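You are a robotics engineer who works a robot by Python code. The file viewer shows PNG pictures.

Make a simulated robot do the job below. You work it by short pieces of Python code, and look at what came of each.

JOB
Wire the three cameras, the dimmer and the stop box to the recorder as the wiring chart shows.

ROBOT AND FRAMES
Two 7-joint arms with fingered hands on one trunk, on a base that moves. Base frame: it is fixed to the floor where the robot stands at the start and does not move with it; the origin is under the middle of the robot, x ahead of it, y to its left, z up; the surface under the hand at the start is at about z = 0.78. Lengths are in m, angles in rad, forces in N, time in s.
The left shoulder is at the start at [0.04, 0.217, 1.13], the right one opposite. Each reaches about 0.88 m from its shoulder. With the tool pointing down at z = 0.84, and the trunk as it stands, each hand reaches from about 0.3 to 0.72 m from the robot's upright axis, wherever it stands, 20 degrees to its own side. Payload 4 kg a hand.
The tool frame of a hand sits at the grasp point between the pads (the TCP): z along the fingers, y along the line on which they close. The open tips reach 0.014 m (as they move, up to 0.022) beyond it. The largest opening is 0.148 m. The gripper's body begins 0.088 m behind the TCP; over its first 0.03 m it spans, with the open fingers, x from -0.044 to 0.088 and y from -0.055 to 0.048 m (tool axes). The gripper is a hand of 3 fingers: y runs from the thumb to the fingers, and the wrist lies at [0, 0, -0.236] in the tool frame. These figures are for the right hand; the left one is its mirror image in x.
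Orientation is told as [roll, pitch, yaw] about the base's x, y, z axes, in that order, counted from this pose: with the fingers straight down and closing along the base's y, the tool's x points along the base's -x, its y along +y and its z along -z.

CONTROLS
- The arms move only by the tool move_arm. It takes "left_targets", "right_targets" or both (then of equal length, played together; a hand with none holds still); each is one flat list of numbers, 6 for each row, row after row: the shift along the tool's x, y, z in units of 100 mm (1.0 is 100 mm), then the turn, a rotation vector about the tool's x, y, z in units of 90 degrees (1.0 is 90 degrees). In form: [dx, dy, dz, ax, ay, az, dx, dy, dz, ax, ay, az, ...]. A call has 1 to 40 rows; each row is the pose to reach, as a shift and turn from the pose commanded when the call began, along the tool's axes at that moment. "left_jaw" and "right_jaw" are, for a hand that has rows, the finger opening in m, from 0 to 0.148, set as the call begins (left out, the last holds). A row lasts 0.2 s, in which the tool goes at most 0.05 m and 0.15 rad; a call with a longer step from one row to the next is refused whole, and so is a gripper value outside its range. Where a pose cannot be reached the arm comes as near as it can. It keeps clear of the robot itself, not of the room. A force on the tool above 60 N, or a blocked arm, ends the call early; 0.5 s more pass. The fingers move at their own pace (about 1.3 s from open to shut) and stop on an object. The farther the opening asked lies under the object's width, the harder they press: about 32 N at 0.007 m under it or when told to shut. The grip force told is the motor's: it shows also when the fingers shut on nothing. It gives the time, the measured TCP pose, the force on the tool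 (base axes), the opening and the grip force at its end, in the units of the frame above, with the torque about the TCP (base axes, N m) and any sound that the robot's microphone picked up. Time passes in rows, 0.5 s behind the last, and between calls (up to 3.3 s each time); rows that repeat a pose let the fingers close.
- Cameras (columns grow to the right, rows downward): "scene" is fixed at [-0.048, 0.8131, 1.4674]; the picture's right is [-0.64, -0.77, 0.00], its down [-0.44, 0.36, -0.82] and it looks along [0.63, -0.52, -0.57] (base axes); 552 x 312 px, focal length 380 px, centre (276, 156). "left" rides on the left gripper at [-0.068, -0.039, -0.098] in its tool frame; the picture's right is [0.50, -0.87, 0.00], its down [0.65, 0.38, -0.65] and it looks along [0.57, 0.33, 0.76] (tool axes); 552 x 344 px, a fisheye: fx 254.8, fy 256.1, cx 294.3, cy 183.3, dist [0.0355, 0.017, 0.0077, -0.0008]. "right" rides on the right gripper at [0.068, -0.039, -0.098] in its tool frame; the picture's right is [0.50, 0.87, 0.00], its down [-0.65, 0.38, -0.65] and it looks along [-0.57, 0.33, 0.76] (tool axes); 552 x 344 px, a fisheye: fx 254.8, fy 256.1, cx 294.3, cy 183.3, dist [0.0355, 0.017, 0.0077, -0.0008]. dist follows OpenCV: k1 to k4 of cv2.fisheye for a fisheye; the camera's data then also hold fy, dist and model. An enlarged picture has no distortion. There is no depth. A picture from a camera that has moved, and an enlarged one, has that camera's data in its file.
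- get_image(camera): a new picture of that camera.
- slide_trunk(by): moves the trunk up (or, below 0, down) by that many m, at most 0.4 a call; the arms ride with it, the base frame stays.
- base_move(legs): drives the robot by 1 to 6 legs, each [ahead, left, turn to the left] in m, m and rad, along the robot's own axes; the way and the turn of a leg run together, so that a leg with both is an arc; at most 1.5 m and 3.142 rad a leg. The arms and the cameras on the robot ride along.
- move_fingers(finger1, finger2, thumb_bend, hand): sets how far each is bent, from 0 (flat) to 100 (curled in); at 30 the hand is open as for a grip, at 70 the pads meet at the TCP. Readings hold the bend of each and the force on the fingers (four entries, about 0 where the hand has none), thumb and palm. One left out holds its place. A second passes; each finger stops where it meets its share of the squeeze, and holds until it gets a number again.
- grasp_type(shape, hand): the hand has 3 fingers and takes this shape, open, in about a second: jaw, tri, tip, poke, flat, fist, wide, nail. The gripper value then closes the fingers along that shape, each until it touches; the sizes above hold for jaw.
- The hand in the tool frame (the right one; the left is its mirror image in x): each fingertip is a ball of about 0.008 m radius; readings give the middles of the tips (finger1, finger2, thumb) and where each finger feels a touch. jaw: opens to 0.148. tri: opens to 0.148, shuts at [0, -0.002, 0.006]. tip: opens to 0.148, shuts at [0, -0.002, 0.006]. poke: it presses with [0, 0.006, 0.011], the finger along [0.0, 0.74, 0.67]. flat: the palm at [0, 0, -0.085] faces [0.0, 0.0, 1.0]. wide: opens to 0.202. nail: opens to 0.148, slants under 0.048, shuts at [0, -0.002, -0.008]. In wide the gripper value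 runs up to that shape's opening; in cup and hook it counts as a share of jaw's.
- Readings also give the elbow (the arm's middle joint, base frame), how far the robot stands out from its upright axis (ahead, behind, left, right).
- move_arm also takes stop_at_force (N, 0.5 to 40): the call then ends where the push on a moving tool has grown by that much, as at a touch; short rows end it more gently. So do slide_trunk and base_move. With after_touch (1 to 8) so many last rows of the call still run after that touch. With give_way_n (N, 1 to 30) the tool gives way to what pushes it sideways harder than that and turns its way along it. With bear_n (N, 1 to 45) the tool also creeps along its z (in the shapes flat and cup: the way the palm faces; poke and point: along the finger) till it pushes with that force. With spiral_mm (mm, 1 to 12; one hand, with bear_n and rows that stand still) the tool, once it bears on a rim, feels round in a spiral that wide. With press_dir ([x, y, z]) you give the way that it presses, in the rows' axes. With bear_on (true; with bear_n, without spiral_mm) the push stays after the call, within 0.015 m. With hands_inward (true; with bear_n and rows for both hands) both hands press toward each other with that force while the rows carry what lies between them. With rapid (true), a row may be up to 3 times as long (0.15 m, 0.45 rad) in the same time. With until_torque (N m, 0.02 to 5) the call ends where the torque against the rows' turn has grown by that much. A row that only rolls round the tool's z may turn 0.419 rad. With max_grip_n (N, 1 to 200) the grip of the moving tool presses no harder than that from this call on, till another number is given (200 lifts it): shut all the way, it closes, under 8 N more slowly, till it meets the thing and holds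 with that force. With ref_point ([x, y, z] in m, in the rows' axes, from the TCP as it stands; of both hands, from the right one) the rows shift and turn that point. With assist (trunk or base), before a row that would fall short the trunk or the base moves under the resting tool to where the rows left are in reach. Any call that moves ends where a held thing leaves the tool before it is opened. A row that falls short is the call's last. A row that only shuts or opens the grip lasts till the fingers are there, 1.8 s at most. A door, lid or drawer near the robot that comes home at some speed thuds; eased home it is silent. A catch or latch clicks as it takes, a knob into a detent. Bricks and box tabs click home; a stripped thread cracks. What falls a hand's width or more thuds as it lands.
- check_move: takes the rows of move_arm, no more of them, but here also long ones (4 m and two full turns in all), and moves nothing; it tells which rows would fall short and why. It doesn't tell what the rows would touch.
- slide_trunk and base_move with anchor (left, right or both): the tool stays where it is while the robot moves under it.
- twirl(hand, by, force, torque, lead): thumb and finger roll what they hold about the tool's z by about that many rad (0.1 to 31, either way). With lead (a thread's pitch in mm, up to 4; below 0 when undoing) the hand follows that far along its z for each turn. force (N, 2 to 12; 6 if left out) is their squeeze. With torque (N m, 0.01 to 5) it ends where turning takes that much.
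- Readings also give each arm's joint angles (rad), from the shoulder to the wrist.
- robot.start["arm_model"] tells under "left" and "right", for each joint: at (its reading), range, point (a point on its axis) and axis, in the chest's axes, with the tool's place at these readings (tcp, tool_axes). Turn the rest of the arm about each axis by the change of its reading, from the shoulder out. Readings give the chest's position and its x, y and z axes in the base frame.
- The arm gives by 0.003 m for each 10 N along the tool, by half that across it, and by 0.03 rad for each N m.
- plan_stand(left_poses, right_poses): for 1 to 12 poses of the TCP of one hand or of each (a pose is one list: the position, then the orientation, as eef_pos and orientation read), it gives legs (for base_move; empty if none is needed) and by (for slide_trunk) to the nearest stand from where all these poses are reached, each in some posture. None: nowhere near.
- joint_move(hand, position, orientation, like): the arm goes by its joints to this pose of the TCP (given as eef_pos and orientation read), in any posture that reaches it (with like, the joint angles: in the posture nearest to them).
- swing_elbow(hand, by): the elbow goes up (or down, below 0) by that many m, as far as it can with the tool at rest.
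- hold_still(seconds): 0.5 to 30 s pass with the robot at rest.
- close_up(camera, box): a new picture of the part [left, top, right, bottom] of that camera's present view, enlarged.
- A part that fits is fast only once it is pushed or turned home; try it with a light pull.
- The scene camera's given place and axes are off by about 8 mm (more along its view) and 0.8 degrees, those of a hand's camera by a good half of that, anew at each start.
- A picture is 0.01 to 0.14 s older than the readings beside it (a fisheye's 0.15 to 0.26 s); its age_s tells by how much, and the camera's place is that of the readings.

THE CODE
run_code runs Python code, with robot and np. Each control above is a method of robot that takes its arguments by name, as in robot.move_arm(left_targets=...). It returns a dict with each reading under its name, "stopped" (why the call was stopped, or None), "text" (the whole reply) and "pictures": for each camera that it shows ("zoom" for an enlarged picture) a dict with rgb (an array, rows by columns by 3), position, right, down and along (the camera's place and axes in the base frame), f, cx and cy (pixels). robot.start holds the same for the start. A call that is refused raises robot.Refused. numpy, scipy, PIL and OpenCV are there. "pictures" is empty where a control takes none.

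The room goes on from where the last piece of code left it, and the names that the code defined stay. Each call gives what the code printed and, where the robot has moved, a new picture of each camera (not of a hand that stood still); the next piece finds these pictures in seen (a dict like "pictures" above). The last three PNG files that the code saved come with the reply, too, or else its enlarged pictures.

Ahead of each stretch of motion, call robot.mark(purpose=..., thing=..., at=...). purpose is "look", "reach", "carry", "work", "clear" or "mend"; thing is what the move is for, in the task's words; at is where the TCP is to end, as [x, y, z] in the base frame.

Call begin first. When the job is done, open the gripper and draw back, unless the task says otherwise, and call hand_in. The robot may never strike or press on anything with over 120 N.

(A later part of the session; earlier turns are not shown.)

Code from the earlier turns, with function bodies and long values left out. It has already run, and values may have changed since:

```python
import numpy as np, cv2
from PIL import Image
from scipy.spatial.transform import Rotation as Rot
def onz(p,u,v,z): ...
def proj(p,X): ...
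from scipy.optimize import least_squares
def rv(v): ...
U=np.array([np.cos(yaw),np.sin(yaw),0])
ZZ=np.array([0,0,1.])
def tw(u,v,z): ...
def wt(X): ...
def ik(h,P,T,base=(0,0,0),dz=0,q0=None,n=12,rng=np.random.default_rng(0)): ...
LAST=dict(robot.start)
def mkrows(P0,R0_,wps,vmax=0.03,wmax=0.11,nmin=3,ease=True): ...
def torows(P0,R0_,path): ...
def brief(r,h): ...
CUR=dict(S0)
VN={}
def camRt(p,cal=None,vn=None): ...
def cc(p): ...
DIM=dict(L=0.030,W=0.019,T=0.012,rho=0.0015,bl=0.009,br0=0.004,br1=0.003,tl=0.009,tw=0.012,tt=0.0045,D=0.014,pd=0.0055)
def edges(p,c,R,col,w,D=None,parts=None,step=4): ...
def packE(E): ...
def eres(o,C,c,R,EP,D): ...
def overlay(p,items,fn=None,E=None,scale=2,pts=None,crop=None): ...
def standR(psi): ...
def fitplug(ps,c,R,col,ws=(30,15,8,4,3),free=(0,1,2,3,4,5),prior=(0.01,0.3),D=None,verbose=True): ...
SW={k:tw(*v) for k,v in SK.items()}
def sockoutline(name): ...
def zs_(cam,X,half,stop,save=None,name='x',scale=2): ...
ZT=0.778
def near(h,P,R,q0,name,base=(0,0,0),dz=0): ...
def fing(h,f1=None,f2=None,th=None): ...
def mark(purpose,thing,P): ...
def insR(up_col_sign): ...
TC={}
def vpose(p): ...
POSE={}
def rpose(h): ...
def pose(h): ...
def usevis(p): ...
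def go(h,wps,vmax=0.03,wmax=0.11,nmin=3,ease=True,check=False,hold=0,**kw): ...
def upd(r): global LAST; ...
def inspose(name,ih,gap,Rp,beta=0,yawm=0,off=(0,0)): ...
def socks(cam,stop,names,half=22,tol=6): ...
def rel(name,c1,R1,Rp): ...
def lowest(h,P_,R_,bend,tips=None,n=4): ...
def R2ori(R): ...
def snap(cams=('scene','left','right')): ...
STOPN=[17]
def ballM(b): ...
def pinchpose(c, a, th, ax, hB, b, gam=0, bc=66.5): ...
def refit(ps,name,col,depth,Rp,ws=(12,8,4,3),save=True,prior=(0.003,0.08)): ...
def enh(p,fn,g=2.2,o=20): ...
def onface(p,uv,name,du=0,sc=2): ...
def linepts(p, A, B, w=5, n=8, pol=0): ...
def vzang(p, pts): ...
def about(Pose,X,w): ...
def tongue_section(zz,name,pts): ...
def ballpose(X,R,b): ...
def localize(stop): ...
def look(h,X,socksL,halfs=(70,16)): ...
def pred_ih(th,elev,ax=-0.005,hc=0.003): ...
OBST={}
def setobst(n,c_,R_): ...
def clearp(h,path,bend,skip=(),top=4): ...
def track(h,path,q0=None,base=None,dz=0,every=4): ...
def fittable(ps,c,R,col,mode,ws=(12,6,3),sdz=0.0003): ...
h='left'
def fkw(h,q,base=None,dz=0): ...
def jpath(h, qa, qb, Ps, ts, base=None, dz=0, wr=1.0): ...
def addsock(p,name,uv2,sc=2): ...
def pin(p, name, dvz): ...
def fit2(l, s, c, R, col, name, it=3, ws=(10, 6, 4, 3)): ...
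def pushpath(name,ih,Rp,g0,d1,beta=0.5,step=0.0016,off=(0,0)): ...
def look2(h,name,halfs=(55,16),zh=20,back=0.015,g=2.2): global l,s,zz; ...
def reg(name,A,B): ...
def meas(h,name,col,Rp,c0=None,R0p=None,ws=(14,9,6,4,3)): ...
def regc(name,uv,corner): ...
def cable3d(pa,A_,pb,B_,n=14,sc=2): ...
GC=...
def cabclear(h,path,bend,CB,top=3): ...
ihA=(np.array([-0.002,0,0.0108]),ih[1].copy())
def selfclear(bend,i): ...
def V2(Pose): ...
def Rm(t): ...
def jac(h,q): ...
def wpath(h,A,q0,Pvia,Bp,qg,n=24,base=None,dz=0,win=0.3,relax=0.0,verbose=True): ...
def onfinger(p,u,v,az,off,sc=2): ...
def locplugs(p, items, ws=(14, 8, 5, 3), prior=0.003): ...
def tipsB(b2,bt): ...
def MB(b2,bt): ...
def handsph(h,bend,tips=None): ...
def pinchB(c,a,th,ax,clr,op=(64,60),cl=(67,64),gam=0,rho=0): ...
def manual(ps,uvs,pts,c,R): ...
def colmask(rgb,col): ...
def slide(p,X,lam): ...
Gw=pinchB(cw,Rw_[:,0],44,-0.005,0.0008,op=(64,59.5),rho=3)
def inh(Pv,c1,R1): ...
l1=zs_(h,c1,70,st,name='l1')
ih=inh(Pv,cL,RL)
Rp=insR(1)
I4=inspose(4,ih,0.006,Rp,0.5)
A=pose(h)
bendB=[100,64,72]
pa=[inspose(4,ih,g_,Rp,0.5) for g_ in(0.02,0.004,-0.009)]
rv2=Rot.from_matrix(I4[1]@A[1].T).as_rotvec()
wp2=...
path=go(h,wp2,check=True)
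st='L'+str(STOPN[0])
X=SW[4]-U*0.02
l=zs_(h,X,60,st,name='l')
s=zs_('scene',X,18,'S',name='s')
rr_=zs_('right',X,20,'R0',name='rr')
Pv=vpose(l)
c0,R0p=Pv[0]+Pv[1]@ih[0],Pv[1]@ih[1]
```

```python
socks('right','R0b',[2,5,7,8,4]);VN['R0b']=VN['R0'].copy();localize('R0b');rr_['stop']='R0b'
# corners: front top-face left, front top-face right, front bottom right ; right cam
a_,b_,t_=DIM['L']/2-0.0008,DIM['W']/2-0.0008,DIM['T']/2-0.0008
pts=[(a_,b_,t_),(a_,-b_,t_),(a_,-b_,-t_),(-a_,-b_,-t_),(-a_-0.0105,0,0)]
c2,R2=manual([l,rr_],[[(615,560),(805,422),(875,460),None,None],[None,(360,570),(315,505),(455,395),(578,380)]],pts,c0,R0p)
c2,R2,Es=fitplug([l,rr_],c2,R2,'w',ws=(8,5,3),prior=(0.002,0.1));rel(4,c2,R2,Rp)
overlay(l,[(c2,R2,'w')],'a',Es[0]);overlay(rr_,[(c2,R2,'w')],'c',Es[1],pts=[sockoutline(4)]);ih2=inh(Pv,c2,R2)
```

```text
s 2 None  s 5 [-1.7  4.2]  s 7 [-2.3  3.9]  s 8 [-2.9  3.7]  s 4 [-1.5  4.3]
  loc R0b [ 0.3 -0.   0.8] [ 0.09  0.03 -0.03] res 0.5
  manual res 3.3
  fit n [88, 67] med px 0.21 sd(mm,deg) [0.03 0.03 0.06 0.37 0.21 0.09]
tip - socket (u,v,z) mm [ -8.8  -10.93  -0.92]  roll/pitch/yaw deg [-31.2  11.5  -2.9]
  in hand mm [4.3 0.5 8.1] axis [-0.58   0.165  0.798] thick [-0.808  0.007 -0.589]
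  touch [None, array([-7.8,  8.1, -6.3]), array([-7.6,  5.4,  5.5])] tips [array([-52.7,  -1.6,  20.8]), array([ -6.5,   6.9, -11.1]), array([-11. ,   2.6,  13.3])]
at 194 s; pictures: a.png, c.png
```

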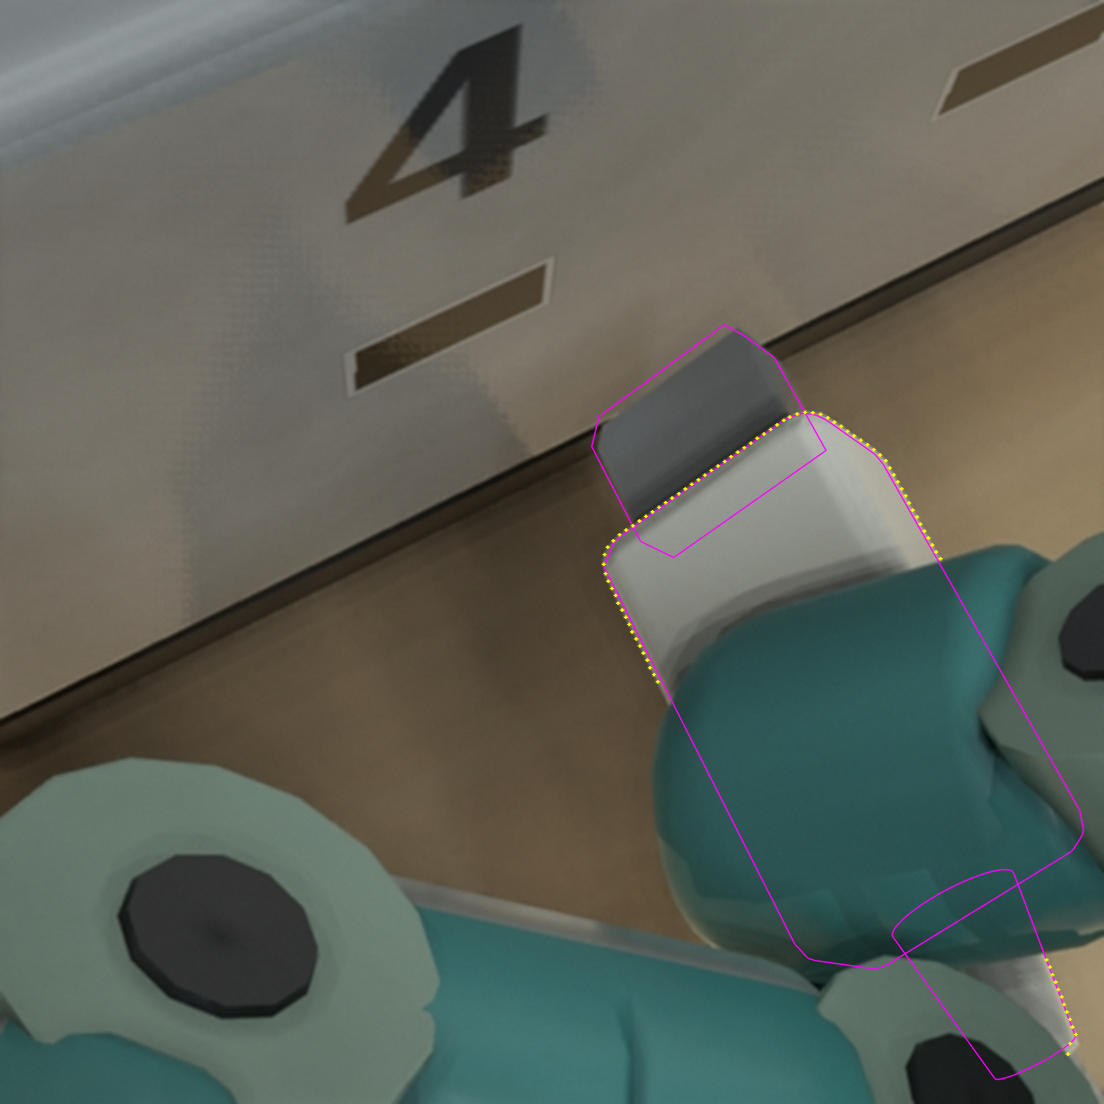

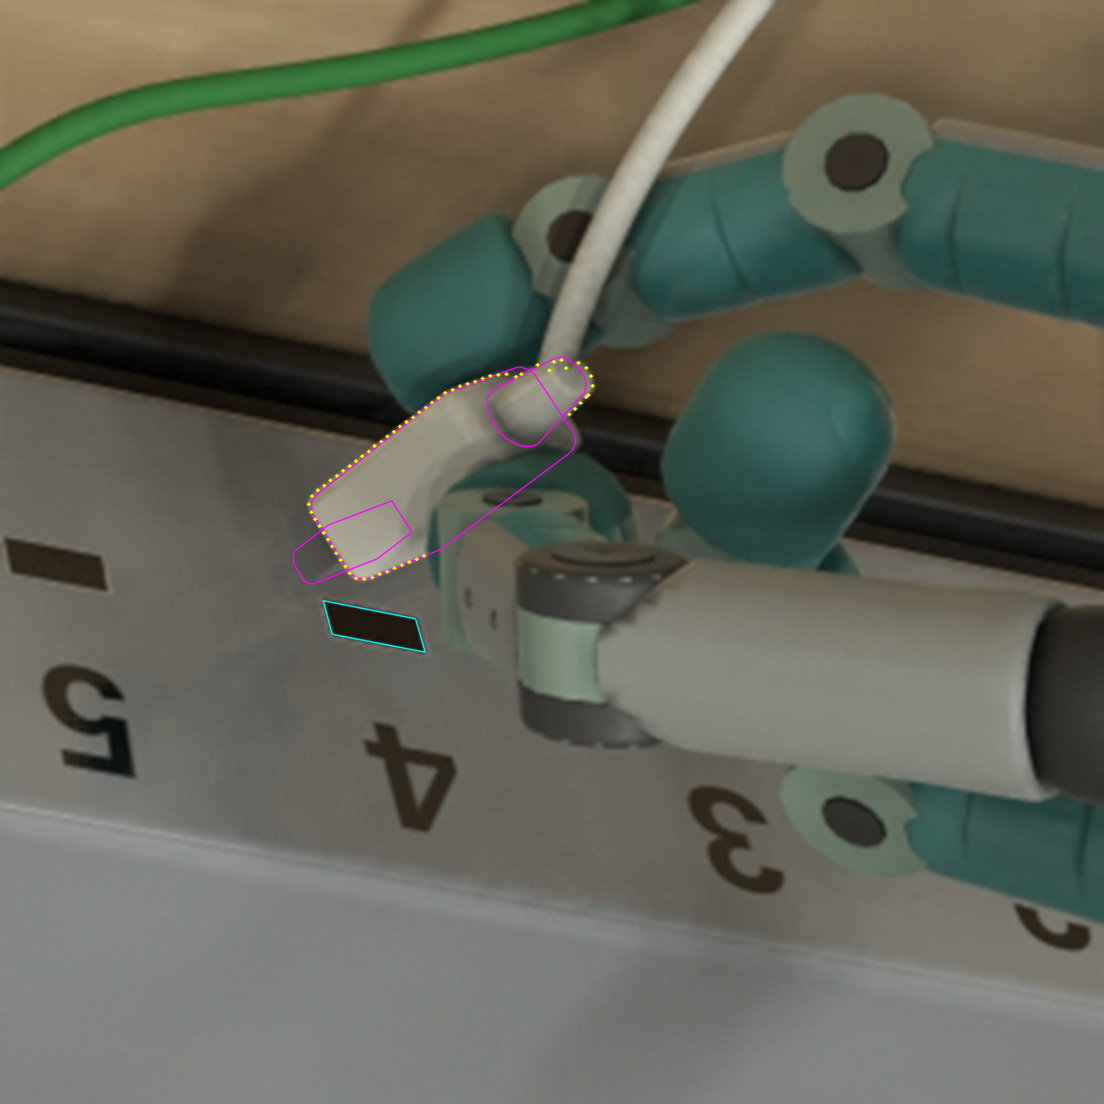

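```python
POSE[h]=(LAST['clock'],Pv);A=pose(h)
Rd=rv(ZZ*np.radians(18))@Gw[1]
cor=np.array([[sx*0.0147,sy*0.0083,sz*0.0059] for sx in(-1,1) for sy in(-1,1) for sz in(-1,1)]+[[0.024,0.006,0],[0.024,-0.006,0]])
low_p=((ih2[0]+cor@ih2[1].T)@Rd.T)[:,2].min();low_f=min((Rd@np.array(t))[2]-0.0105 for t in LAST['left_fingertips'][1:])
print(low_p,low_f,wt(Rd@ih2[1][:,0]),wt(Rd@ih2[1][:,2]))
Pd=tw(0.472,0.03,ZT+0.0015-min(low_p,low_f));Dn=(Pd,Rd)
rv3=Rot.from_matrix(Rd@A[1].T).as_rotvec()
wps=[(tw(0.64,0.135,0.86),rv(rv3*0.1)@A[1]),(tw(0.53,0.07,0.85),rv(rv3*0.75)@A[1]),(Pd+ZZ*0.015,Rd),Dn]
path=go(h,wps,check=True);clearp(h,path,bendB);cabclear(h,path,bendB,GC,2)
```

```text
-0.01951480484601235 -0.02354217691557023 [ 0.4446 -0.8778 -0.1783] [-0.3593 -0.3572  0.8621]
17 rows: left hand would fall short: row 14, 15, 16, 17 (row 14: joint 5 at its end (1 is at the shoulder); short by 0.005 m and 0.017 rad; another posture of the arm reaches the last pose; with assist the robot looks for a place from which the rows are in reach)
left fingertips at the last pose, as now bent (base frame): [[0.417, 0.168, 0.819], [0.462, 0.152, 0.787], [0.448, 0.142, 0.808]]
   plugs mm: [('w2', 26.2, 'thpip', 16), ('b2', 62.7, 'f2tip', 16), ('in6', 64.4, 'thdip', 0), ('r1', 173.3, 'thtip', 16)]
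   clearance mm: [('table', np.float64(6.2), 'f2tip', 16), ('rec', np.float64(35.9), 'f1pip', 0), ('rail', np.float64(53.5), 'f2tip', 0)]
   cable mm: [('f2dip', 16.7, 'at', 116), ('f2dist', 16.8, 'at', 110)]
at 194 s; pictures: scene
```

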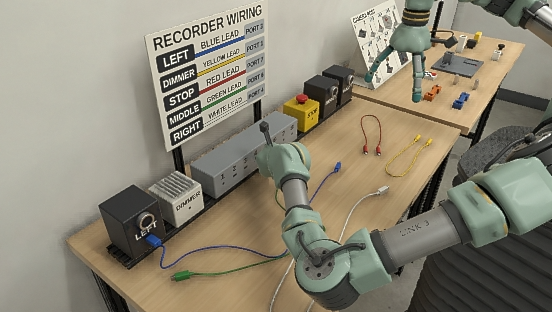

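```python
for yw,uu in((8,0.478),(2,0.478),(0,0.48)):
    Rd=rv(ZZ*np.radians(yw))@Gw[1]
    Pd=tw(uu,0.012,ZT+0.0015-min(low_p,low_f));Dn=(Pd,Rd)
    rv3=Rot.from_matrix(Rd@A[1].T).as_rotvec()
    wps=[(tw(0.64,0.13,0.86),rv(rv3*0.1)@A[1]),(tw(0.535,0.06,0.85),rv(rv3*0.7)@A[1]),(Pd+ZZ*0.015,Rd),Dn]
    path=mkrows(*A,wps);t_=robot.check_move(left_targets=torows(*A,path))['text'];print(yw,t_[:120])
    if 'every row' in t_: break
assert 'every row' in t_
mark('mend','set the white plug down to grip it anew',Pd)
r=go(h,wps);print(LAST['left_touch'])
```

```text
8 every row is in reach
left fingertips at the last pose, as now bent (base frame): [[0.433, 0.158, 0.819], [0.474, 0.134,
t 198.1 stopped None | uvz [0.4774 0.0111 0.8008] F(uvz) [-0.4  1.8  3.5] T [ 0.05 -0.02  0.04] w 0.0264 gf 13.1
   q [0.869, 0.941, -1.295, 2.248, -2.766, 1.042, -1.941] elb [0.336 0.428 0.985] bend [100.0, 64.0, 81.0] ff [0.1, 14.7, 0.0, 0.0, 9.9, 0.1] tips [[0.0178, -0.0096, -0.046], [0.0169, 0.0061, 0.0094], [-0.0001, 0.0019, -0.0099]]
   > left joints allow a turn about the tool's z of: [1.396, -5.76]
   err mm(uvz) [-2.6  0.5 -2.3] deg [-0.11  0.06  0.15] rows 19
[None, [0.016, 0.0062, 0.0081], [0.005, 0.0043, -0.003]]
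at 198 s; pictures: scene, left
```

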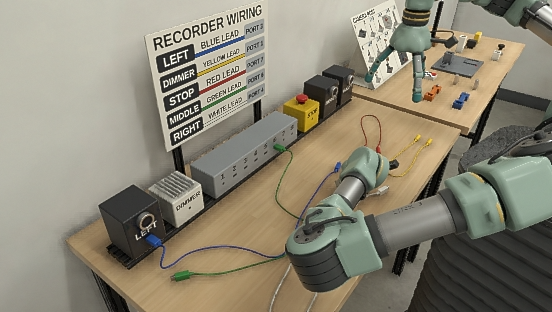

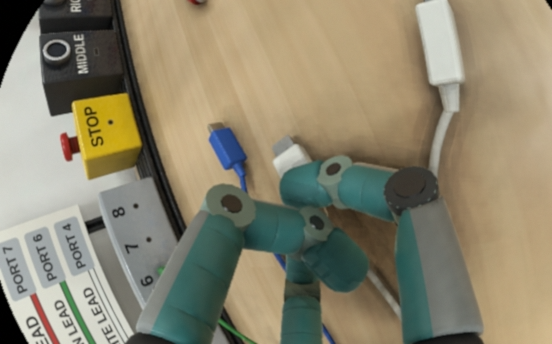

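```python
fing(h,None,61,57)
A=pose(h);Up=(A[0]+ZZ*0.06+U*0.015,A[1])
mark('mend','white lead plug',Up[0])
r=go(h,[(A[0]+ZZ*0.02+U*0.002,A[1]),Up],vmax=0.02)
snap();rr_=zs_('right',tw(0.47,0.0,ZT),70,'R0',name='rr');overlay(rr_,[],'c')
```

```text
t 199.3 stopped None | uvz [0.4774 0.0116 0.802 ] F(uvz) [ 1.9 -0.7  3.5] T [-0.02  0.21  0.06] w 0.0361 gf 2.2
   q [0.871, 0.941, -1.295, 2.243, -2.754, 1.038, -1.943] elb [0.337 0.427 0.984] bend [100.0, 61.0, 42.0] ff [0.0, 0.4, 0.0, 0.1, 3.9, 0.0] tips [[0.0178, -0.0096, -0.046], [0.0216, 0.0111, 0.0072], [0.0003, -0.038, -0.0061]]
t 200.4 stopped stopped in row 3 (left hand): the held thing left the tool; the commanded pose is now the measured one | uvz [0.4786 0.0104 0.8109] F(uvz) [ 0.1 -0.  -0.4] T [-0.04  0.01  0.03] w 0.0353 gf 0.0
   q [0.89, 0.941, -1.29, 2.255, -2.744, 1.061, -1.948] elb [0.341 0.427 0.989] bend [100.0, 61.0, 40.0] ff [0.0, 0.0, 0.0, 0.1, 0.0, 0.0] tips [[0.0178, -0.0096, -0.046], [0.021, 0.0123, 0.0058], [0.0001, -0.0419, -0.0105]]
   > left joints allow a turn about the tool's z of: [1.396, -5.76]
   > stopped in row 3 (left hand): the held thing left the tool; the commanded pose is now the measured one
   err mm(uvz) [-13.8  -1.2 -51.1] deg [0.01 0.14 0.2 ] rows 4
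at 200 s; pictures: scene, left, c.png
```

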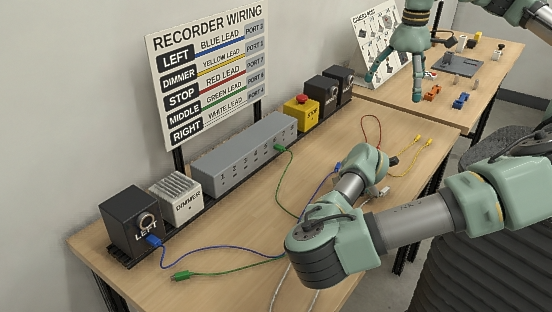

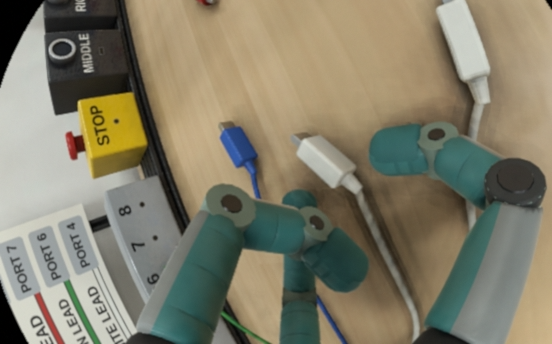

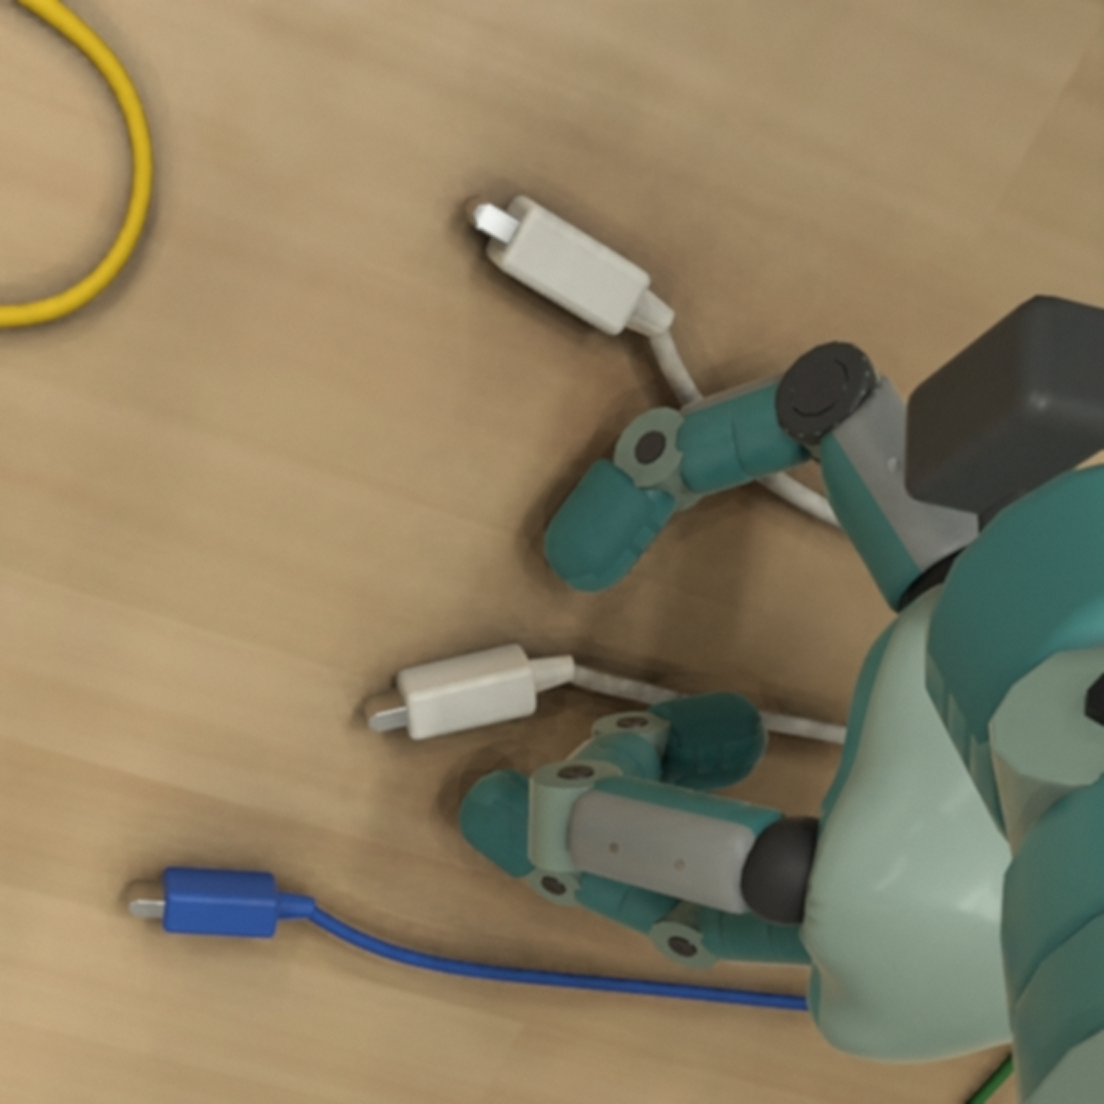

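```python
def initstand(p,front,rear,zt=0.0165,sc=2):
    q=cc(p);X1=onz(q,front[0]/sc,front[1]/sc,ZT+zt);X2=onz(q,rear[0]/sc,rear[1]/sc,ZT+zt);a_=X1-X2;c0=(X1+X2)/2;c0[2]=ZT+0.0087;return c0,standR(np.arctan2(a_[1],a_[0]))
rr_['stop']='R0b';P_={}
for nm,col,f_,r__ in(('w1','w',(410,712),(532,688)),('w2','w',(508,245),(628,305)),('b2','b',(168,912),(275,918))):
    c0,R0p=initstand(rr_,f_,r__);z_=zs_('right',c0,20,'R0b');c_,R_,Es=fittable([z_],c0,R0p,col,'stand',ws=(30,14,7,3));setobst(nm,c_,R_)
overlay(rr_,[(*OBST[k],k[0]) for k in('w1','w2','b2')],'c')
cb,Rb=OBST['b2']
Gb=pinchpose(cb,Rb[:,0],50,-0.004,0.0114,64,gam=10,bc=67)
I3=inspose(3,ihA,0.005,insR(-1),1)
for nm,Pq in(('grasp',Gb),('ins3',I3),('ins4',inspose(4,ihA,0.005,insR(-1),1))):
    print(nm);[print(' ',s_[0].round(2),wt(s_[1]).round(2),'m %.2f'%s_[2]) for s_ in sorted(ik(h,*Pq,n=20),key=lambda s:s[1][2])[::2]]
```

```text
table fit uvz [0.477  0.0098 0.7871] yaw -59.9 dz 0.0 n [145] med 0.57
  table fit uvz [ 0.3902 -0.0094  0.7871] yaw -98.6 dz 0.0 n [153] med 0.66
  table fit uvz [ 0.5474 -0.0281  0.7871] yaw -77.5 dz 0.0 n [125] med 0.29
grasp
  [ 0.49  0.2  -0.05  1.65  1.75 -2.08  2.92] [0.3  0.23 0.83] m 0.08
  [ 0.6   0.54 -0.52  1.65 -2.22  1.5  -1.2 ] [0.33 0.33 0.88] m 0.64
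  [ 0.82  0.73 -0.97  1.65 -1.86  1.09 -1.02] [0.36 0.37 0.95] m 0.86
  [ 0.94  0.78 -1.18  1.65  1.92 -0.93  2.65] [0.37 0.38 0.98] m 0.35
  [ 1.03  0.8  -1.31  1.65 -1.62  0.84 -0.97] [0.38 0.38 1.  ] m 0.86
  [ 1.34  0.8  -1.81  1.65 -1.19  0.53 -1.05] [0.4  0.38 1.06] m 0.76
  [ 1.59  0.72 -2.22  1.65  2.86 -0.33  1.76] [0.42 0.35 1.12] m 0.00
  [ 1.76  0.57 -2.57  1.65 -2.39 -0.38  0.9 ] [0.44 0.31 1.17] m 0.00
ins3
  [ 0.46 -0.05 -0.23  1.34 -0.91 -1.52 -3.  ] [0.27 0.14 0.82] m 0.00
  [ 0.48 -0.4   0.35  1.34  1.04  0.96 -0.54] [0.24 0.03 0.84] m 0.00
  [ 0.64  0.26 -0.81  1.34 -0.18 -2.09 -2.54] [0.33 0.22 0.85] m 0.47
  [ 1.15  0.39 -1.81  1.34  1.08 -2.62 -1.55] [0.42 0.24 0.98] m 0.24
  [ 1.4   0.27 -2.31  1.34  1.43 -2.44 -1.34] [0.45 0.19 1.05] m 0.25
ins4
  [ 0.51 -0.12 -0.27  1.24  1.26  1.58 -0.72] [0.28 0.11 0.83] m 0.29
  [ 0.52 -0.09 -0.31  1.24  1.28  1.62 -0.73] [0.28 0.11 0.83] m 0.31
  [ 0.49 -0.2  -0.12  1.24  1.19  1.44 -0.68] [0.26 0.08 0.83] m 0.20
  [ 0.49 -0.36  0.16  1.24  1.02  1.18 -0.56] [0.25 0.04 0.84] m 0.04
  [ 0.5  -0.4   0.23  1.24  0.98  1.12 -0.53] [0.24 0.03 0.85] m 0.00
  [ 0.68  0.16 -0.84  1.24 -0.18 -2.13 -2.5 ] [0.34 0.18 0.86] m 0.51
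  [ 1.16  0.28 -1.82  1.24  1.14 -2.64 -1.53] [0.42 0.2  0.98] m 0.22
at 200 s; pictures: c.png
```

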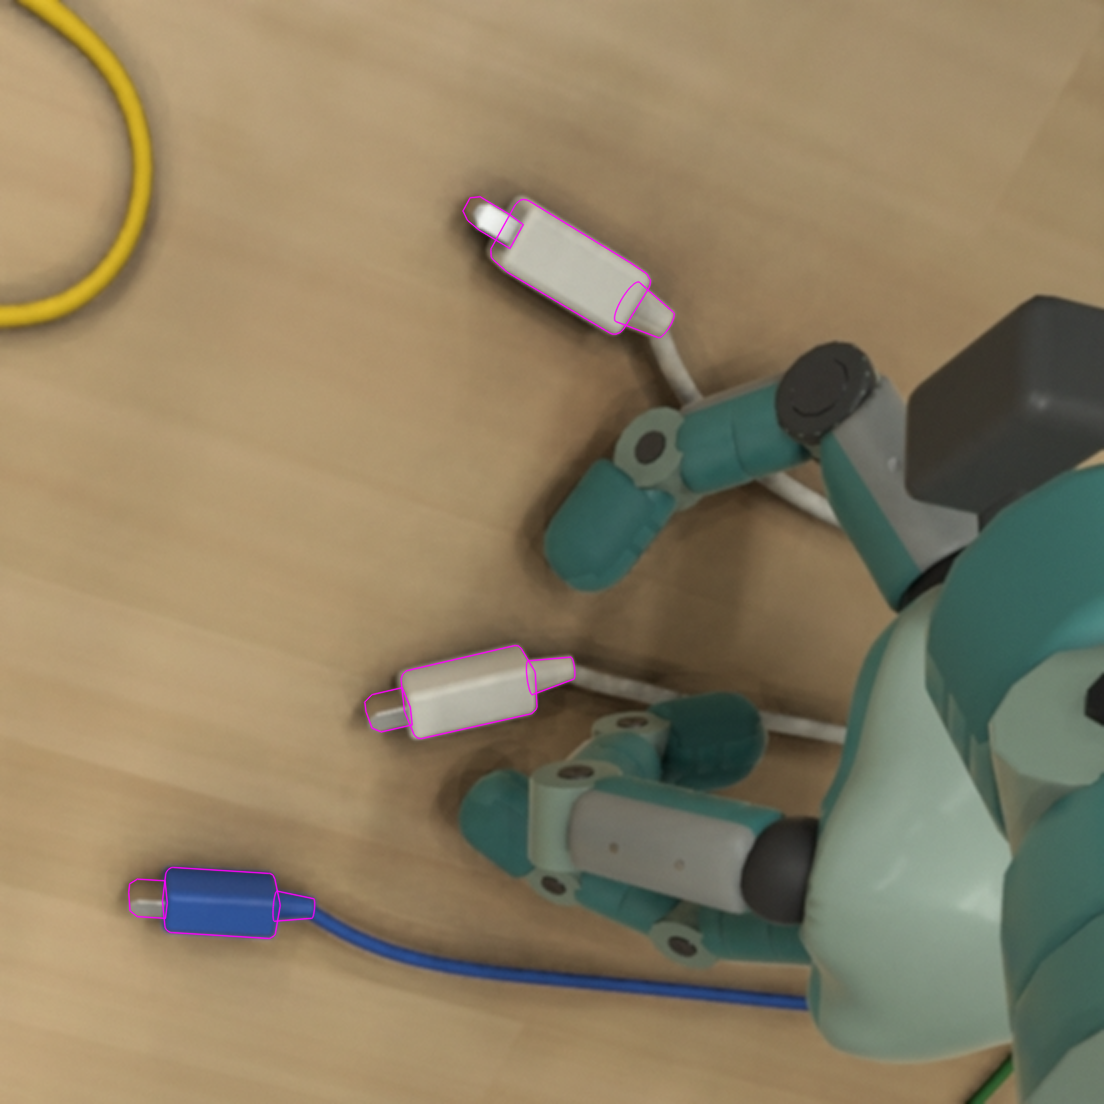

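```python
usevis_=None
A=rpose(h);bendA=[64,64,100]
Hb=(Gb[0]+ZZ*0.024,Gb[1])
rv4=Rot.from_matrix(Hb[1]@A[1].T).as_rotvec();print(np.degrees(np.linalg.norm(rv4)))
U1=(tw(0.505,0.01,0.86),rv(rv4*0.35)@A[1])
p1=mkrows(*A,[(A[0]+ZZ*0.02,A[1]),U1,(Hb[0]+ZZ*0.03,rv(rv4*0.95)@A[1]),Hb]);q=track(h,p1,every=5)
ihA2=(ihA[0],Rot.from_rotvec(ihA[1][:,2]*0).as_matrix()@ihA[1])
Hi=inspose(3,ihA,0.03,insR(-1),1,off=(0,0.035))
for qa in(q,[1.45,0.78,-2.0,1.65,-0.9,0.45,-1.2],[1.65,0.66,-2.33,1.65,-0.2,0.4,-1.8]):
    qg=near(h,Gb[0]+ZZ*0.035,Gb[1],qa,'lift')
    try:
        m2,qs2=wpath(h,(Gb[0]+ZZ*0.035,Gb[1]),qg,[tw(0.575,0.03,0.885),tw(0.615,0.11,0.895)],Hi,[1.2,0.4,-1.9,1.5,1.0,-2.5,-1.6],n=20)
        p2=mkrows(*Gb,[(Gb[0]+ZZ*0.035,Gb[1])]+m2[1::2]+[I3],wmax=0.13);print(len(p2));track(h,p2,q0=qg,every=6)
    except Exception as e: print('fail',e)
```

```text
111.16884697958344
    4 [ 0.98  0.93 -1.21  2.24 -2.54  1.17 -1.85] elb [0.35 0.42 1.01] m 0.27 dq 0.07
    9 [ 0.96  0.88 -1.06  2.05 -2.23  1.21 -1.6 ] elb [0.36 0.41 1.  ] m 0.46 dq 0.05
    14 [ 0.91  0.79 -0.95  1.85 -2.06  1.25 -1.34] elb [0.37 0.38 0.98] m 0.66 dq 0.06
    19 [ 0.85  0.72 -0.85  1.73 -1.97  1.27 -1.02] elb [0.37 0.37 0.95] m 0.78 dq 0.05
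    21 [ 0.79  0.71 -0.84  1.69 -1.95  1.23 -1.01] elb [0.36 0.36 0.94] m 0.82 dq 0.02
lift left [ 0.8   0.71 -0.84  1.7  -1.96  1.24 -0.99] elb [0.36 0.37 0.94] m 0.81
  it 3 end err 0.89 turn 239 deg
   3 [0.564 0.009 0.874] [ 0.38 -0.91 -0.14] [ 0.33  0.71 -0.45  1.83 -1.63  0.64 -1.49]
   7 [0.584 0.049 0.889] [ 0.87 -0.41  0.29] [-0.02  0.16 -0.13  1.9  -1.45  0.03 -1.77]
   11 [0.607 0.095 0.895] [0.95 0.3  0.12] [ 0.08 -0.34 -0.01  1.88 -1.3  -0.58 -2.  ]
   15 [0.631 0.137 0.89 ] [ 0.86  0.5  -0.05] [ 0.33 -0.39  0.05  1.81 -0.97 -1.19 -2.49]
   19 [0.658 0.176 0.868] [ 0.71  0.7  -0.08] [ 0.75 -0.39  0.35  1.54 -0.64 -1.79 -2.99]
43
    5 [ 0.57  0.75 -0.63  1.78 -1.8   0.95 -1.25] elb [0.31 0.39 0.91] m 0.73 dq 0.11
    11 [ 0.13  0.52 -0.25  1.87 -1.56  0.44 -1.67] elb [0.2  0.36 0.82] m 0.65 dq 0.08
    17 [-0.03  0.03 -0.05  1.9  -1.53  0.05 -1.78] elb [0.11 0.21 0.76] m 0.43 dq 0.11
    23 [ 0.09 -0.4   0.05  1.88 -1.34 -0.5  -2.04] elb [0.12 0.05 0.8 ] m 0.00 dq 0.09
    29 [ 0.23 -0.34  0.01  1.83 -1.09 -0.96 -2.57] elb [0.17 0.06 0.8 ] m 0.07 dq 0.11
    35 [ 0.31 -0.19 -0.08  1.71 -1.03 -1.21 -3.  ] elb [0.21 0.1  0.8 ] m 0.00 dq 0.11
    41 [ 0.49  0.07 -0.41  1.39 -0.68 -1.73 -2.91] elb [0.28 0.17 0.82] m 0.10 dq 0.08
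    42 [ 0.5   0.07 -0.41  1.34 -0.69 -1.71 -2.88] elb [0.29 0.17 0.82] m 0.12 dq 0.04
lift left [ 1.56  0.79 -2.04  1.7  -0.93  0.43 -1.13] elb [0.41 0.37 1.12] m 0.53
  it 3 end err 0.18 turn 177 deg
   3 [0.564 0.009 0.874] [ 0.44 -0.85 -0.31] [ 1.31  1.01 -1.86  1.96 -0.77 -0.22 -1.13]
   7 [0.584 0.049 0.889] [ 0.74 -0.61 -0.27] [ 1.32  1.02 -1.93  2.15 -0.22 -0.88 -1.11]
   11 [0.607 0.095 0.895] [ 0.89 -0.22 -0.4 ] [ 1.36  0.92 -1.86  2.24  0.42 -1.54 -1.09]
   15 [0.631 0.137 0.89 ] [ 0.86  0.25 -0.45] [ 1.4   0.72 -1.81  2.07  1.06 -2.19 -1.07]
   19 [0.658 0.176 0.868] [ 0.71  0.7  -0.08] [ 1.39  0.4  -2.01  1.54  1.7  -2.85 -1.05]
35
    5 [ 1.35  0.95 -1.84  1.84 -0.83  0.12 -1.1 ] elb [0.38 0.42 1.07] m 0.67 dq 0.11
    11 [ 1.31  1.03 -1.92  2.13 -0.32 -0.77 -1.13] elb [0.36 0.44 1.07] m 0.39 dq 0.14
    17 [ 1.37  0.89 -1.83  2.23  0.55 -1.67 -1.1 ] elb [0.39 0.4  1.07] m 0.28 dq 0.14
    23 [ 1.4   0.67 -1.84  2.01  1.15 -2.33 -1.11] elb [0.43 0.33 1.07] m 0.50 dq 0.10
    29 [ 1.43  0.4  -2.12  1.64  1.69 -2.86 -0.99] elb [0.45 0.24 1.07] m 0.00 dq 0.10
    34 [ 1.34  0.31 -2.18  1.34  1.36 -2.52 -1.37] elb [0.44 0.21 1.03] m 0.34 dq 0.06
lift left [ 1.75  0.69 -2.36  1.7  -0.16  0.32 -1.73] elb [0.43 0.34 1.16] m 0.20
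  it 2 end err 0.01 turn 130 deg
   3 [0.564 0.009 0.874] [ 0.37 -0.75 -0.55] [ 1.79  0.86 -2.34  1.99 -0.1  -0.23 -1.71]
   7 [0.584 0.049 0.889] [ 0.62 -0.5  -0.6 ] [ 1.95  0.78 -2.5   2.16  0.29 -0.78 -1.58]
   11 [0.607 0.095 0.895] [ 0.78 -0.11 -0.61] [ 2.    0.58 -2.56  2.2   0.76 -1.33 -1.44]
   15 [0.631 0.137 0.89 ] [ 0.84  0.32 -0.44] [ 1.88  0.36 -2.56  2.04  1.22 -1.87 -1.29]
   19 [0.658 0.176 0.868] [ 0.71  0.7  -0.08] [ 1.59  0.18 -2.56  1.54  1.69 -2.42 -1.14]
26
    5 [ 1.78  0.86 -2.34  1.98 -0.11 -0.21 -1.7 ] elb [0.4  0.4  1.16] m 0.23 dq 0.16
    11 [ 2.01  0.65 -2.55  2.2   0.6  -1.14 -1.48] elb [0.41 0.34 1.24] m 0.02 dq 0.14
    17 [ 1.88  0.35 -2.57  2.03  1.24 -1.88 -1.28] elb [0.45 0.23 1.21] m 0.00 dq 0.11
    23 [ 1.55  0.18 -2.55  1.47  1.62 -2.36 -1.21] elb [0.45 0.17 1.1 ] m 0.02 dq 0.07
    25 [ 1.49  0.17 -2.53  1.34  1.52 -2.27 -1.31] elb [0.45 0.16 1.08] m 0.04 dq 0.05
at 200 s; pictures: none, as the robot has not moved
```

```python
A=rpose(h);Up=(A[0]+ZZ*0.05+U*0.02,rv(rv4*0.12)@A[1])
mark('reach','blue lead plug',Gb[0])
r=go(h,[(A[0]+ZZ*0.02+U*0.002,A[1]),Up],vmax=0.02)
fing(h,63,63,None)
fing(h,None,None,100)
qr=np.array(LAST['left_joint angles']);H3=(Hb[0]+ZZ*0.008,Hb[1])
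qh=near(h,*H3,[1.62,0.74,-2.15,1.7,-0.6,0.38,-1.35],'hover')
jl=[fkw(h,qr+(qh-qr)*t) for t in np.linspace(0,1,21)]
for P_,R_ in jl[::4]: print(wt(P_).round(3),wt(R_[:,2]).round(2),'cam',wt(P_+R_@TC['left'][0]).round(2))
clearp(h,jl,bendA)
```

```text
t 201.8 stopped None | uvz [0.4972 0.0099 0.8594] F(uvz) [ 0.4 -1.2  0. ] T [ 0.02  0.03 -0.01] w 0.0352 gf 0.1
   q [1.009, 0.937, -1.206, 2.227, -2.496, 1.164, -1.876] elb [0.356 0.422 1.015] bend [100.0, 61.0, 40.0] ff [0.0, 0.0, 0.1, 0.1, 0.0, 0.0] tips [[0.0178, -0.0096, -0.046], [0.021, 0.0123, 0.0058], [0.0001, -0.0419, -0.0105]]
   > left joints allow a turn about the tool's z of: [2.269, -5.585]
   err mm(uvz) [-1.4 -0.5 -1.5] deg [ 0.24 -0.08 -0.14] rows 4
t 203.2 stopped None | uvz [0.4975 0.0098 0.8595] F(uvz) [-0.3  0.2 -0.9] T [-0.02  0.03 -0.01] w 0.0363 gf 0.0
   q [1.009, 0.937, -1.206, 2.227, -2.496, 1.164, -1.876] elb [0.356 0.422 1.015] bend [70.0, 63.0, 40.0] ff [0.1, 0.0, 0.0, 0.0, 0.0, 0.1] tips [[-0.0108, 0.0078, -0.0011], [0.0197, 0.0096, 0.0062], [0.0001, -0.0419, -0.0105]]
t 204.7 stopped None | uvz [0.4975 0.0098 0.8596] F(uvz) [-1.  -0.1 -0.3] T [ 0.01 -0.01  0.02] w 0.0229 gf 0.0
   q [1.009, 0.937, -1.206, 2.225, -2.496, 1.164, -1.876] elb [0.356 0.422 1.015] bend [63.0, 63.0, 94.0] ff [0.1, 0.1, 0.1, 0.1, 0.0, 0.0] tips [[-0.0177, 0.0097, 0.0058], [0.0197, 0.0096, 0.0062], [0.0003, 0.0209, -0.0257]]
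hover left [ 1.65  0.75 -2.19  1.7  -0.63  0.36 -1.35] elb [0.42 0.36 1.14] m 0.37
[0.496 0.012 0.862] [ 0.32 -0.6  -0.73] cam [0.43 0.01 0.96]
[ 0.456 -0.014  0.838] [ 0.06 -0.64 -0.76] cam [ 0.43 -0.01  0.96]
[ 0.436 -0.03   0.83 ] [-0.11 -0.67 -0.73] cam [ 0.45 -0.02  0.95]
[ 0.444 -0.04   0.831] [-0.18 -0.72 -0.67] cam [ 0.49 -0.03  0.95]
[ 0.481 -0.041  0.832] [-0.13 -0.76 -0.64] cam [ 0.55 -0.01  0.93]
[ 0.547 -0.024  0.833] [ 0.03 -0.77 -0.64] cam [0.61 0.03 0.92]
   plugs mm: [('b2', 16.6, 'f1tip', 19), ('w1', 17.2, 'f2dip', 5), ('w2', 30.1, 'f2dip', 10), ('in6', 86.7, 'f1pip', 20)]
   clearance mm: [('table', np.float64(23.0), 'f2tip', 9), ('rec', np.float64(93.9), 'cam', 20), ('rail', np.float64(134.0), 'f1pip', 20)]
at 205 s; pictures: scene, left
```

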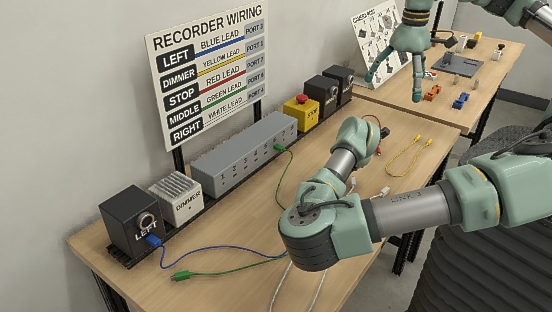

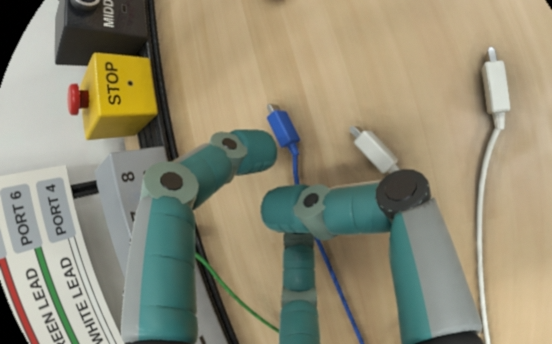

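```python
def jmove(h,Pose,like):
    o_=R2ori(Pose[1]);r=upd(robot.joint_move(hand=h,position=[float(v) for v in Pose[0]],orientation=[float(v) for v in o_],like=[float(v) for v in like]));brief(r,h);POSE.pop(h,None);return r
def newstop(carry=True,h='left'):
    global st
    prev=st;STOPN[0]+=1;st=h[0].upper()+str(STOPN[0]);VN[st]=VN.get(prev,np.zeros(6)).copy()*(1 if carry else 0);snap();return st
H3=(Hb[0]+ZZ*0.016,Hb[1]);qh=near(h,*H3,qh,'hover')
r=jmove(h,H3,qh)
newstop(False);socks(h,st,['STOP',8,7,5]);localize(st)
l1=zs_(h,cb,60,st,name='l1');E=locplugs(l1,[(cb,Rb,'b')],ws=(20,10,5,3),prior=0.0012);overlay(l1,[(cb,Rb,'b')],'a',E)
usevis(l1)
```

```text
hover left [ 1.67  0.75 -2.2   1.71 -0.63  0.36 -1.34] elb [0.42 0.36 1.14] m 0.37
t 207.8 stopped None | uvz [ 0.5468 -0.0237  0.8403] F(uvz) [ 0.1  0.3 -0.7] T [-0.01  0.01 -0.01] w 0.0359 gf 0.1
   q [1.665, 0.764, -2.178, 1.73, -0.707, 0.365, -1.269] elb [0.42  0.366 1.144] bend [63.0, 63.0, 99.0] ff [0.1, 0.0, 0.0, 0.0, 0.0, 0.0] tips [[-0.0177, 0.0097, 0.0058], [0.0197, 0.0096, 0.0062], [0.0001, 0.0274, -0.0391]]

  cam shift [-0.39  1.8   1.58] med 0.82 [54]
  visual-read tcp mm [-0.7  2.1  1.1] [ 0.11 -0.11 -0.09]
at 208 s; pictures: scene, left, a.png
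```

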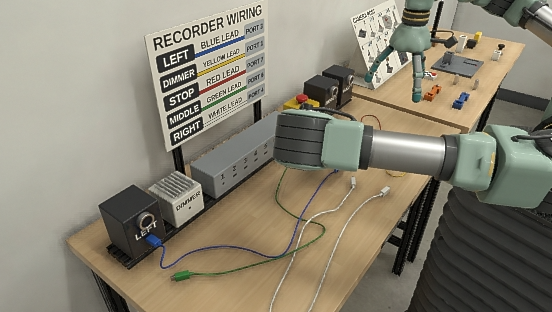

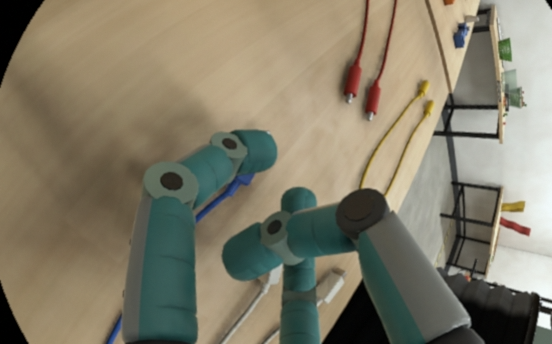

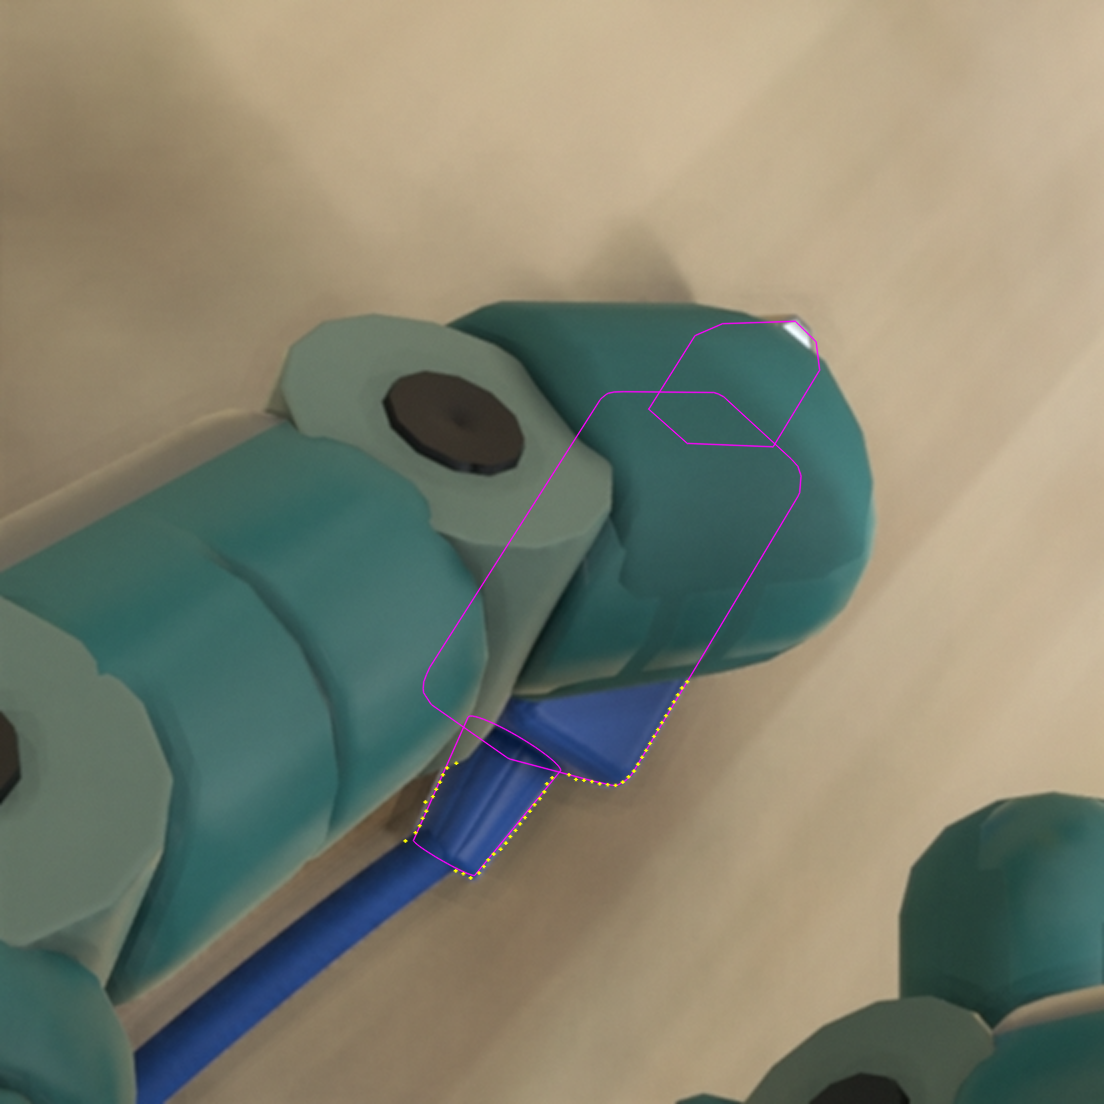

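```python
def locmulti(h,names,ws=(16,8,4,3),prior=0.002,save=None,half=None):
    its=[]
    for n_ in names:
        c_,R_=OBST[n_];pp=proj(CUR[h],c_)[0]
        if not(10<pp[0]<542 and 10<pp[1]<334): continue
        hf=float(np.clip(0.030*255/np.linalg.norm(c_-np.array(CUR[h]['position'])),20,80));its.append((zs_(h,c_,hf,st),c_,R_,n_[0]))
    tot=np.zeros(3)
    for w in ws:
        Es=[edges(p,c_,R_,col,w*1.5) for p,c_,R_,col in its];EPs=[packE(E) for E in Es];cams=[camRt(p) for p,*_ in its]
        f=lambda d:np.concatenate([eres(o+d*0.001,C,c_,R_,EP,DIM)/0.00015/max(1,w/4)/np.sqrt(max(len(E),1)/12) for (p,c_,R_,col),EP,E,(o,C) in zip(its,EPs,Es,cams)]+[(tot+d)*0.001/prior])
        r_=least_squares(f,np.zeros(3),loss='soft_l1');tot+=r_.x;o,C=camRt(its[0][0]);Ch=np.stack([CUR[h]['right'],CUR[h]['down'],CUR[h]['along']],1);VN[st][:3]+=C.T@r_.x*0.001
    print('  cam shift',wt(tot).round(2),[(len(E),round(float(np.median(np.abs(eres(*camRt(p),c_,R_,EP,DIM))))*1000,2)) for (p,c_,R_,col),EP,E in zip(its,EPs,Es) if len(E)])
    if save: Image.fromarray(np.hstack([cv2.resize(overlay(p,[(c_,R_,col)],None,E),(420,420),interpolation=cv2.INTER_AREA) for (p,c_,R_,col),E in zip(its,Es)])).save(save+'.png')
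    return its[0][0]
print(l1['right'],CUR[h]['right'],l1['along'],CUR[h]['along'])
p_=locmulti(h,['b2','w2','r1','r2'],save='a');usevis(p_)
```

```text
[-0.3243 -0.6725  0.6652] [-0.3243 -0.6725  0.6652] [-0.4439 -0.5128 -0.7348] [-0.4439 -0.5128 -0.7348]
  cam shift [-0.   -0.61  0.43] [(71, 0.28), (26, 0.44), (141, 0.29), (120, 0.13)]
  visual-read tcp mm [-0.7  1.5  1.6] [ 0.11 -0.11 -0.09]
at 208 s; pictures: a.png
```

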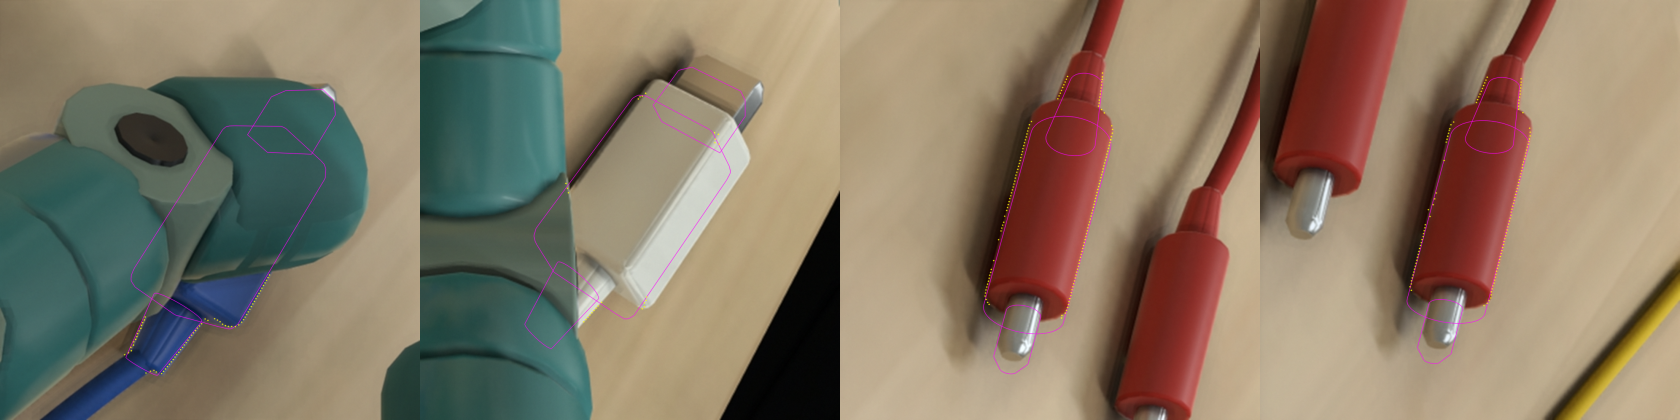

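```python
locplugs(l1,[(cb,Rb,'b')],ws=(8,4,3),prior=0.0006);usevis(l1)
Gb=pinchpose(cb,Rb[:,0],50,-0.004,0.0112,63,gam=10,bc=67)
wps=[(Gb[0]+ZZ*0.02,Gb[1]),Gb];path=mkrows(*pose(h),wps,vmax=0.012);clearp(h,path,[63,63,100],top=3);lowest(h,*Gb,[63,63,100])
r=go(h,wps,vmax=0.012,hold=1)
newstop();l1=zs_(h,cb,70,st,name='l1');E=locplugs(l1,[(cb,Rb,'b')],ws=(16,8,4,3),prior=0.002);overlay(l1,[(cb,Rb,'b')],'a',E)
Pv=vpose(l1);print('vis',wt(Pv[0]),'target',wt(Gb[0]))
print([ (Rb.T@(Pv[0]+Pv[1]@np.array(t)-cb)*1000).round(1) for t in LAST['left_fingertips'][:2]+[ballM(67)]]);lowest(h,*Pv,[63,63,100])
```

```text
cam shift [ 0.14  0.69 -0.17] med 0.65 [54]
  visual-read tcp mm [-0.6  2.2  1.4] [ 0.11 -0.11 -0.09]
   plugs mm: [('b2', 3.8, 'f2ball', 3), ('w1', 12.3, 'f2pip', 3), ('in6', 69.4, 'cam', 3)]
   clearance mm: [('table', np.float64(1.4), 'f1tip', 3), ('rec', np.float64(82.7), 'cam', 3), ('rail', np.float64(125.4), 'cam', 3)]
   over table mm [(1.4, 'f1tip'), (1.4, 'f2tip'), (3.2, 'f1ball'), (3.2, 'f1dist')]
t 209.3 stopped None | uvz [ 0.5481 -0.0245  0.8024] F(uvz) [-0.2  1.3 -0.1] T [0.04 0.02 0.01] w 0.0359 gf 0.0
   q [1.546, 0.75, -2.128, 1.67, -0.716, 0.351, -1.325] elb [0.42  0.357 1.11 ] bend [63.0, 63.0, 100.0] ff [0.0, 0.0, 0.0, 0.0, 0.0, 0.1] tips [[-0.0177, 0.0097, 0.0058], [0.0197, 0.0096, 0.0062], [0.0001, 0.0274, -0.0391]]
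   > left joints allow a turn about the tool's z of: [1.92, -5.411]
   err mm(uvz) [1.  1.6 2.1] deg [-0.04 -0.03 -0.02] rows 5
  cam shift [-0.76 -0.52 -3.48] med 0.88 [165]
vis [ 0.5458 -0.0244  0.7992] target [ 0.5465 -0.024   0.8016]
[array([ -2.6,   0.9, -16.9]), array([-8.8,  0.8, 20. ]), array([-3.8,  3. ,  0.8])]
   over table mm [(-1.1, 'f1tip'), (-0.9, 'f2tip'), (0.7, 'f1ball'), (0.7, 'f1dist')]
at 209 s; pictures: scene, left, a.png
```

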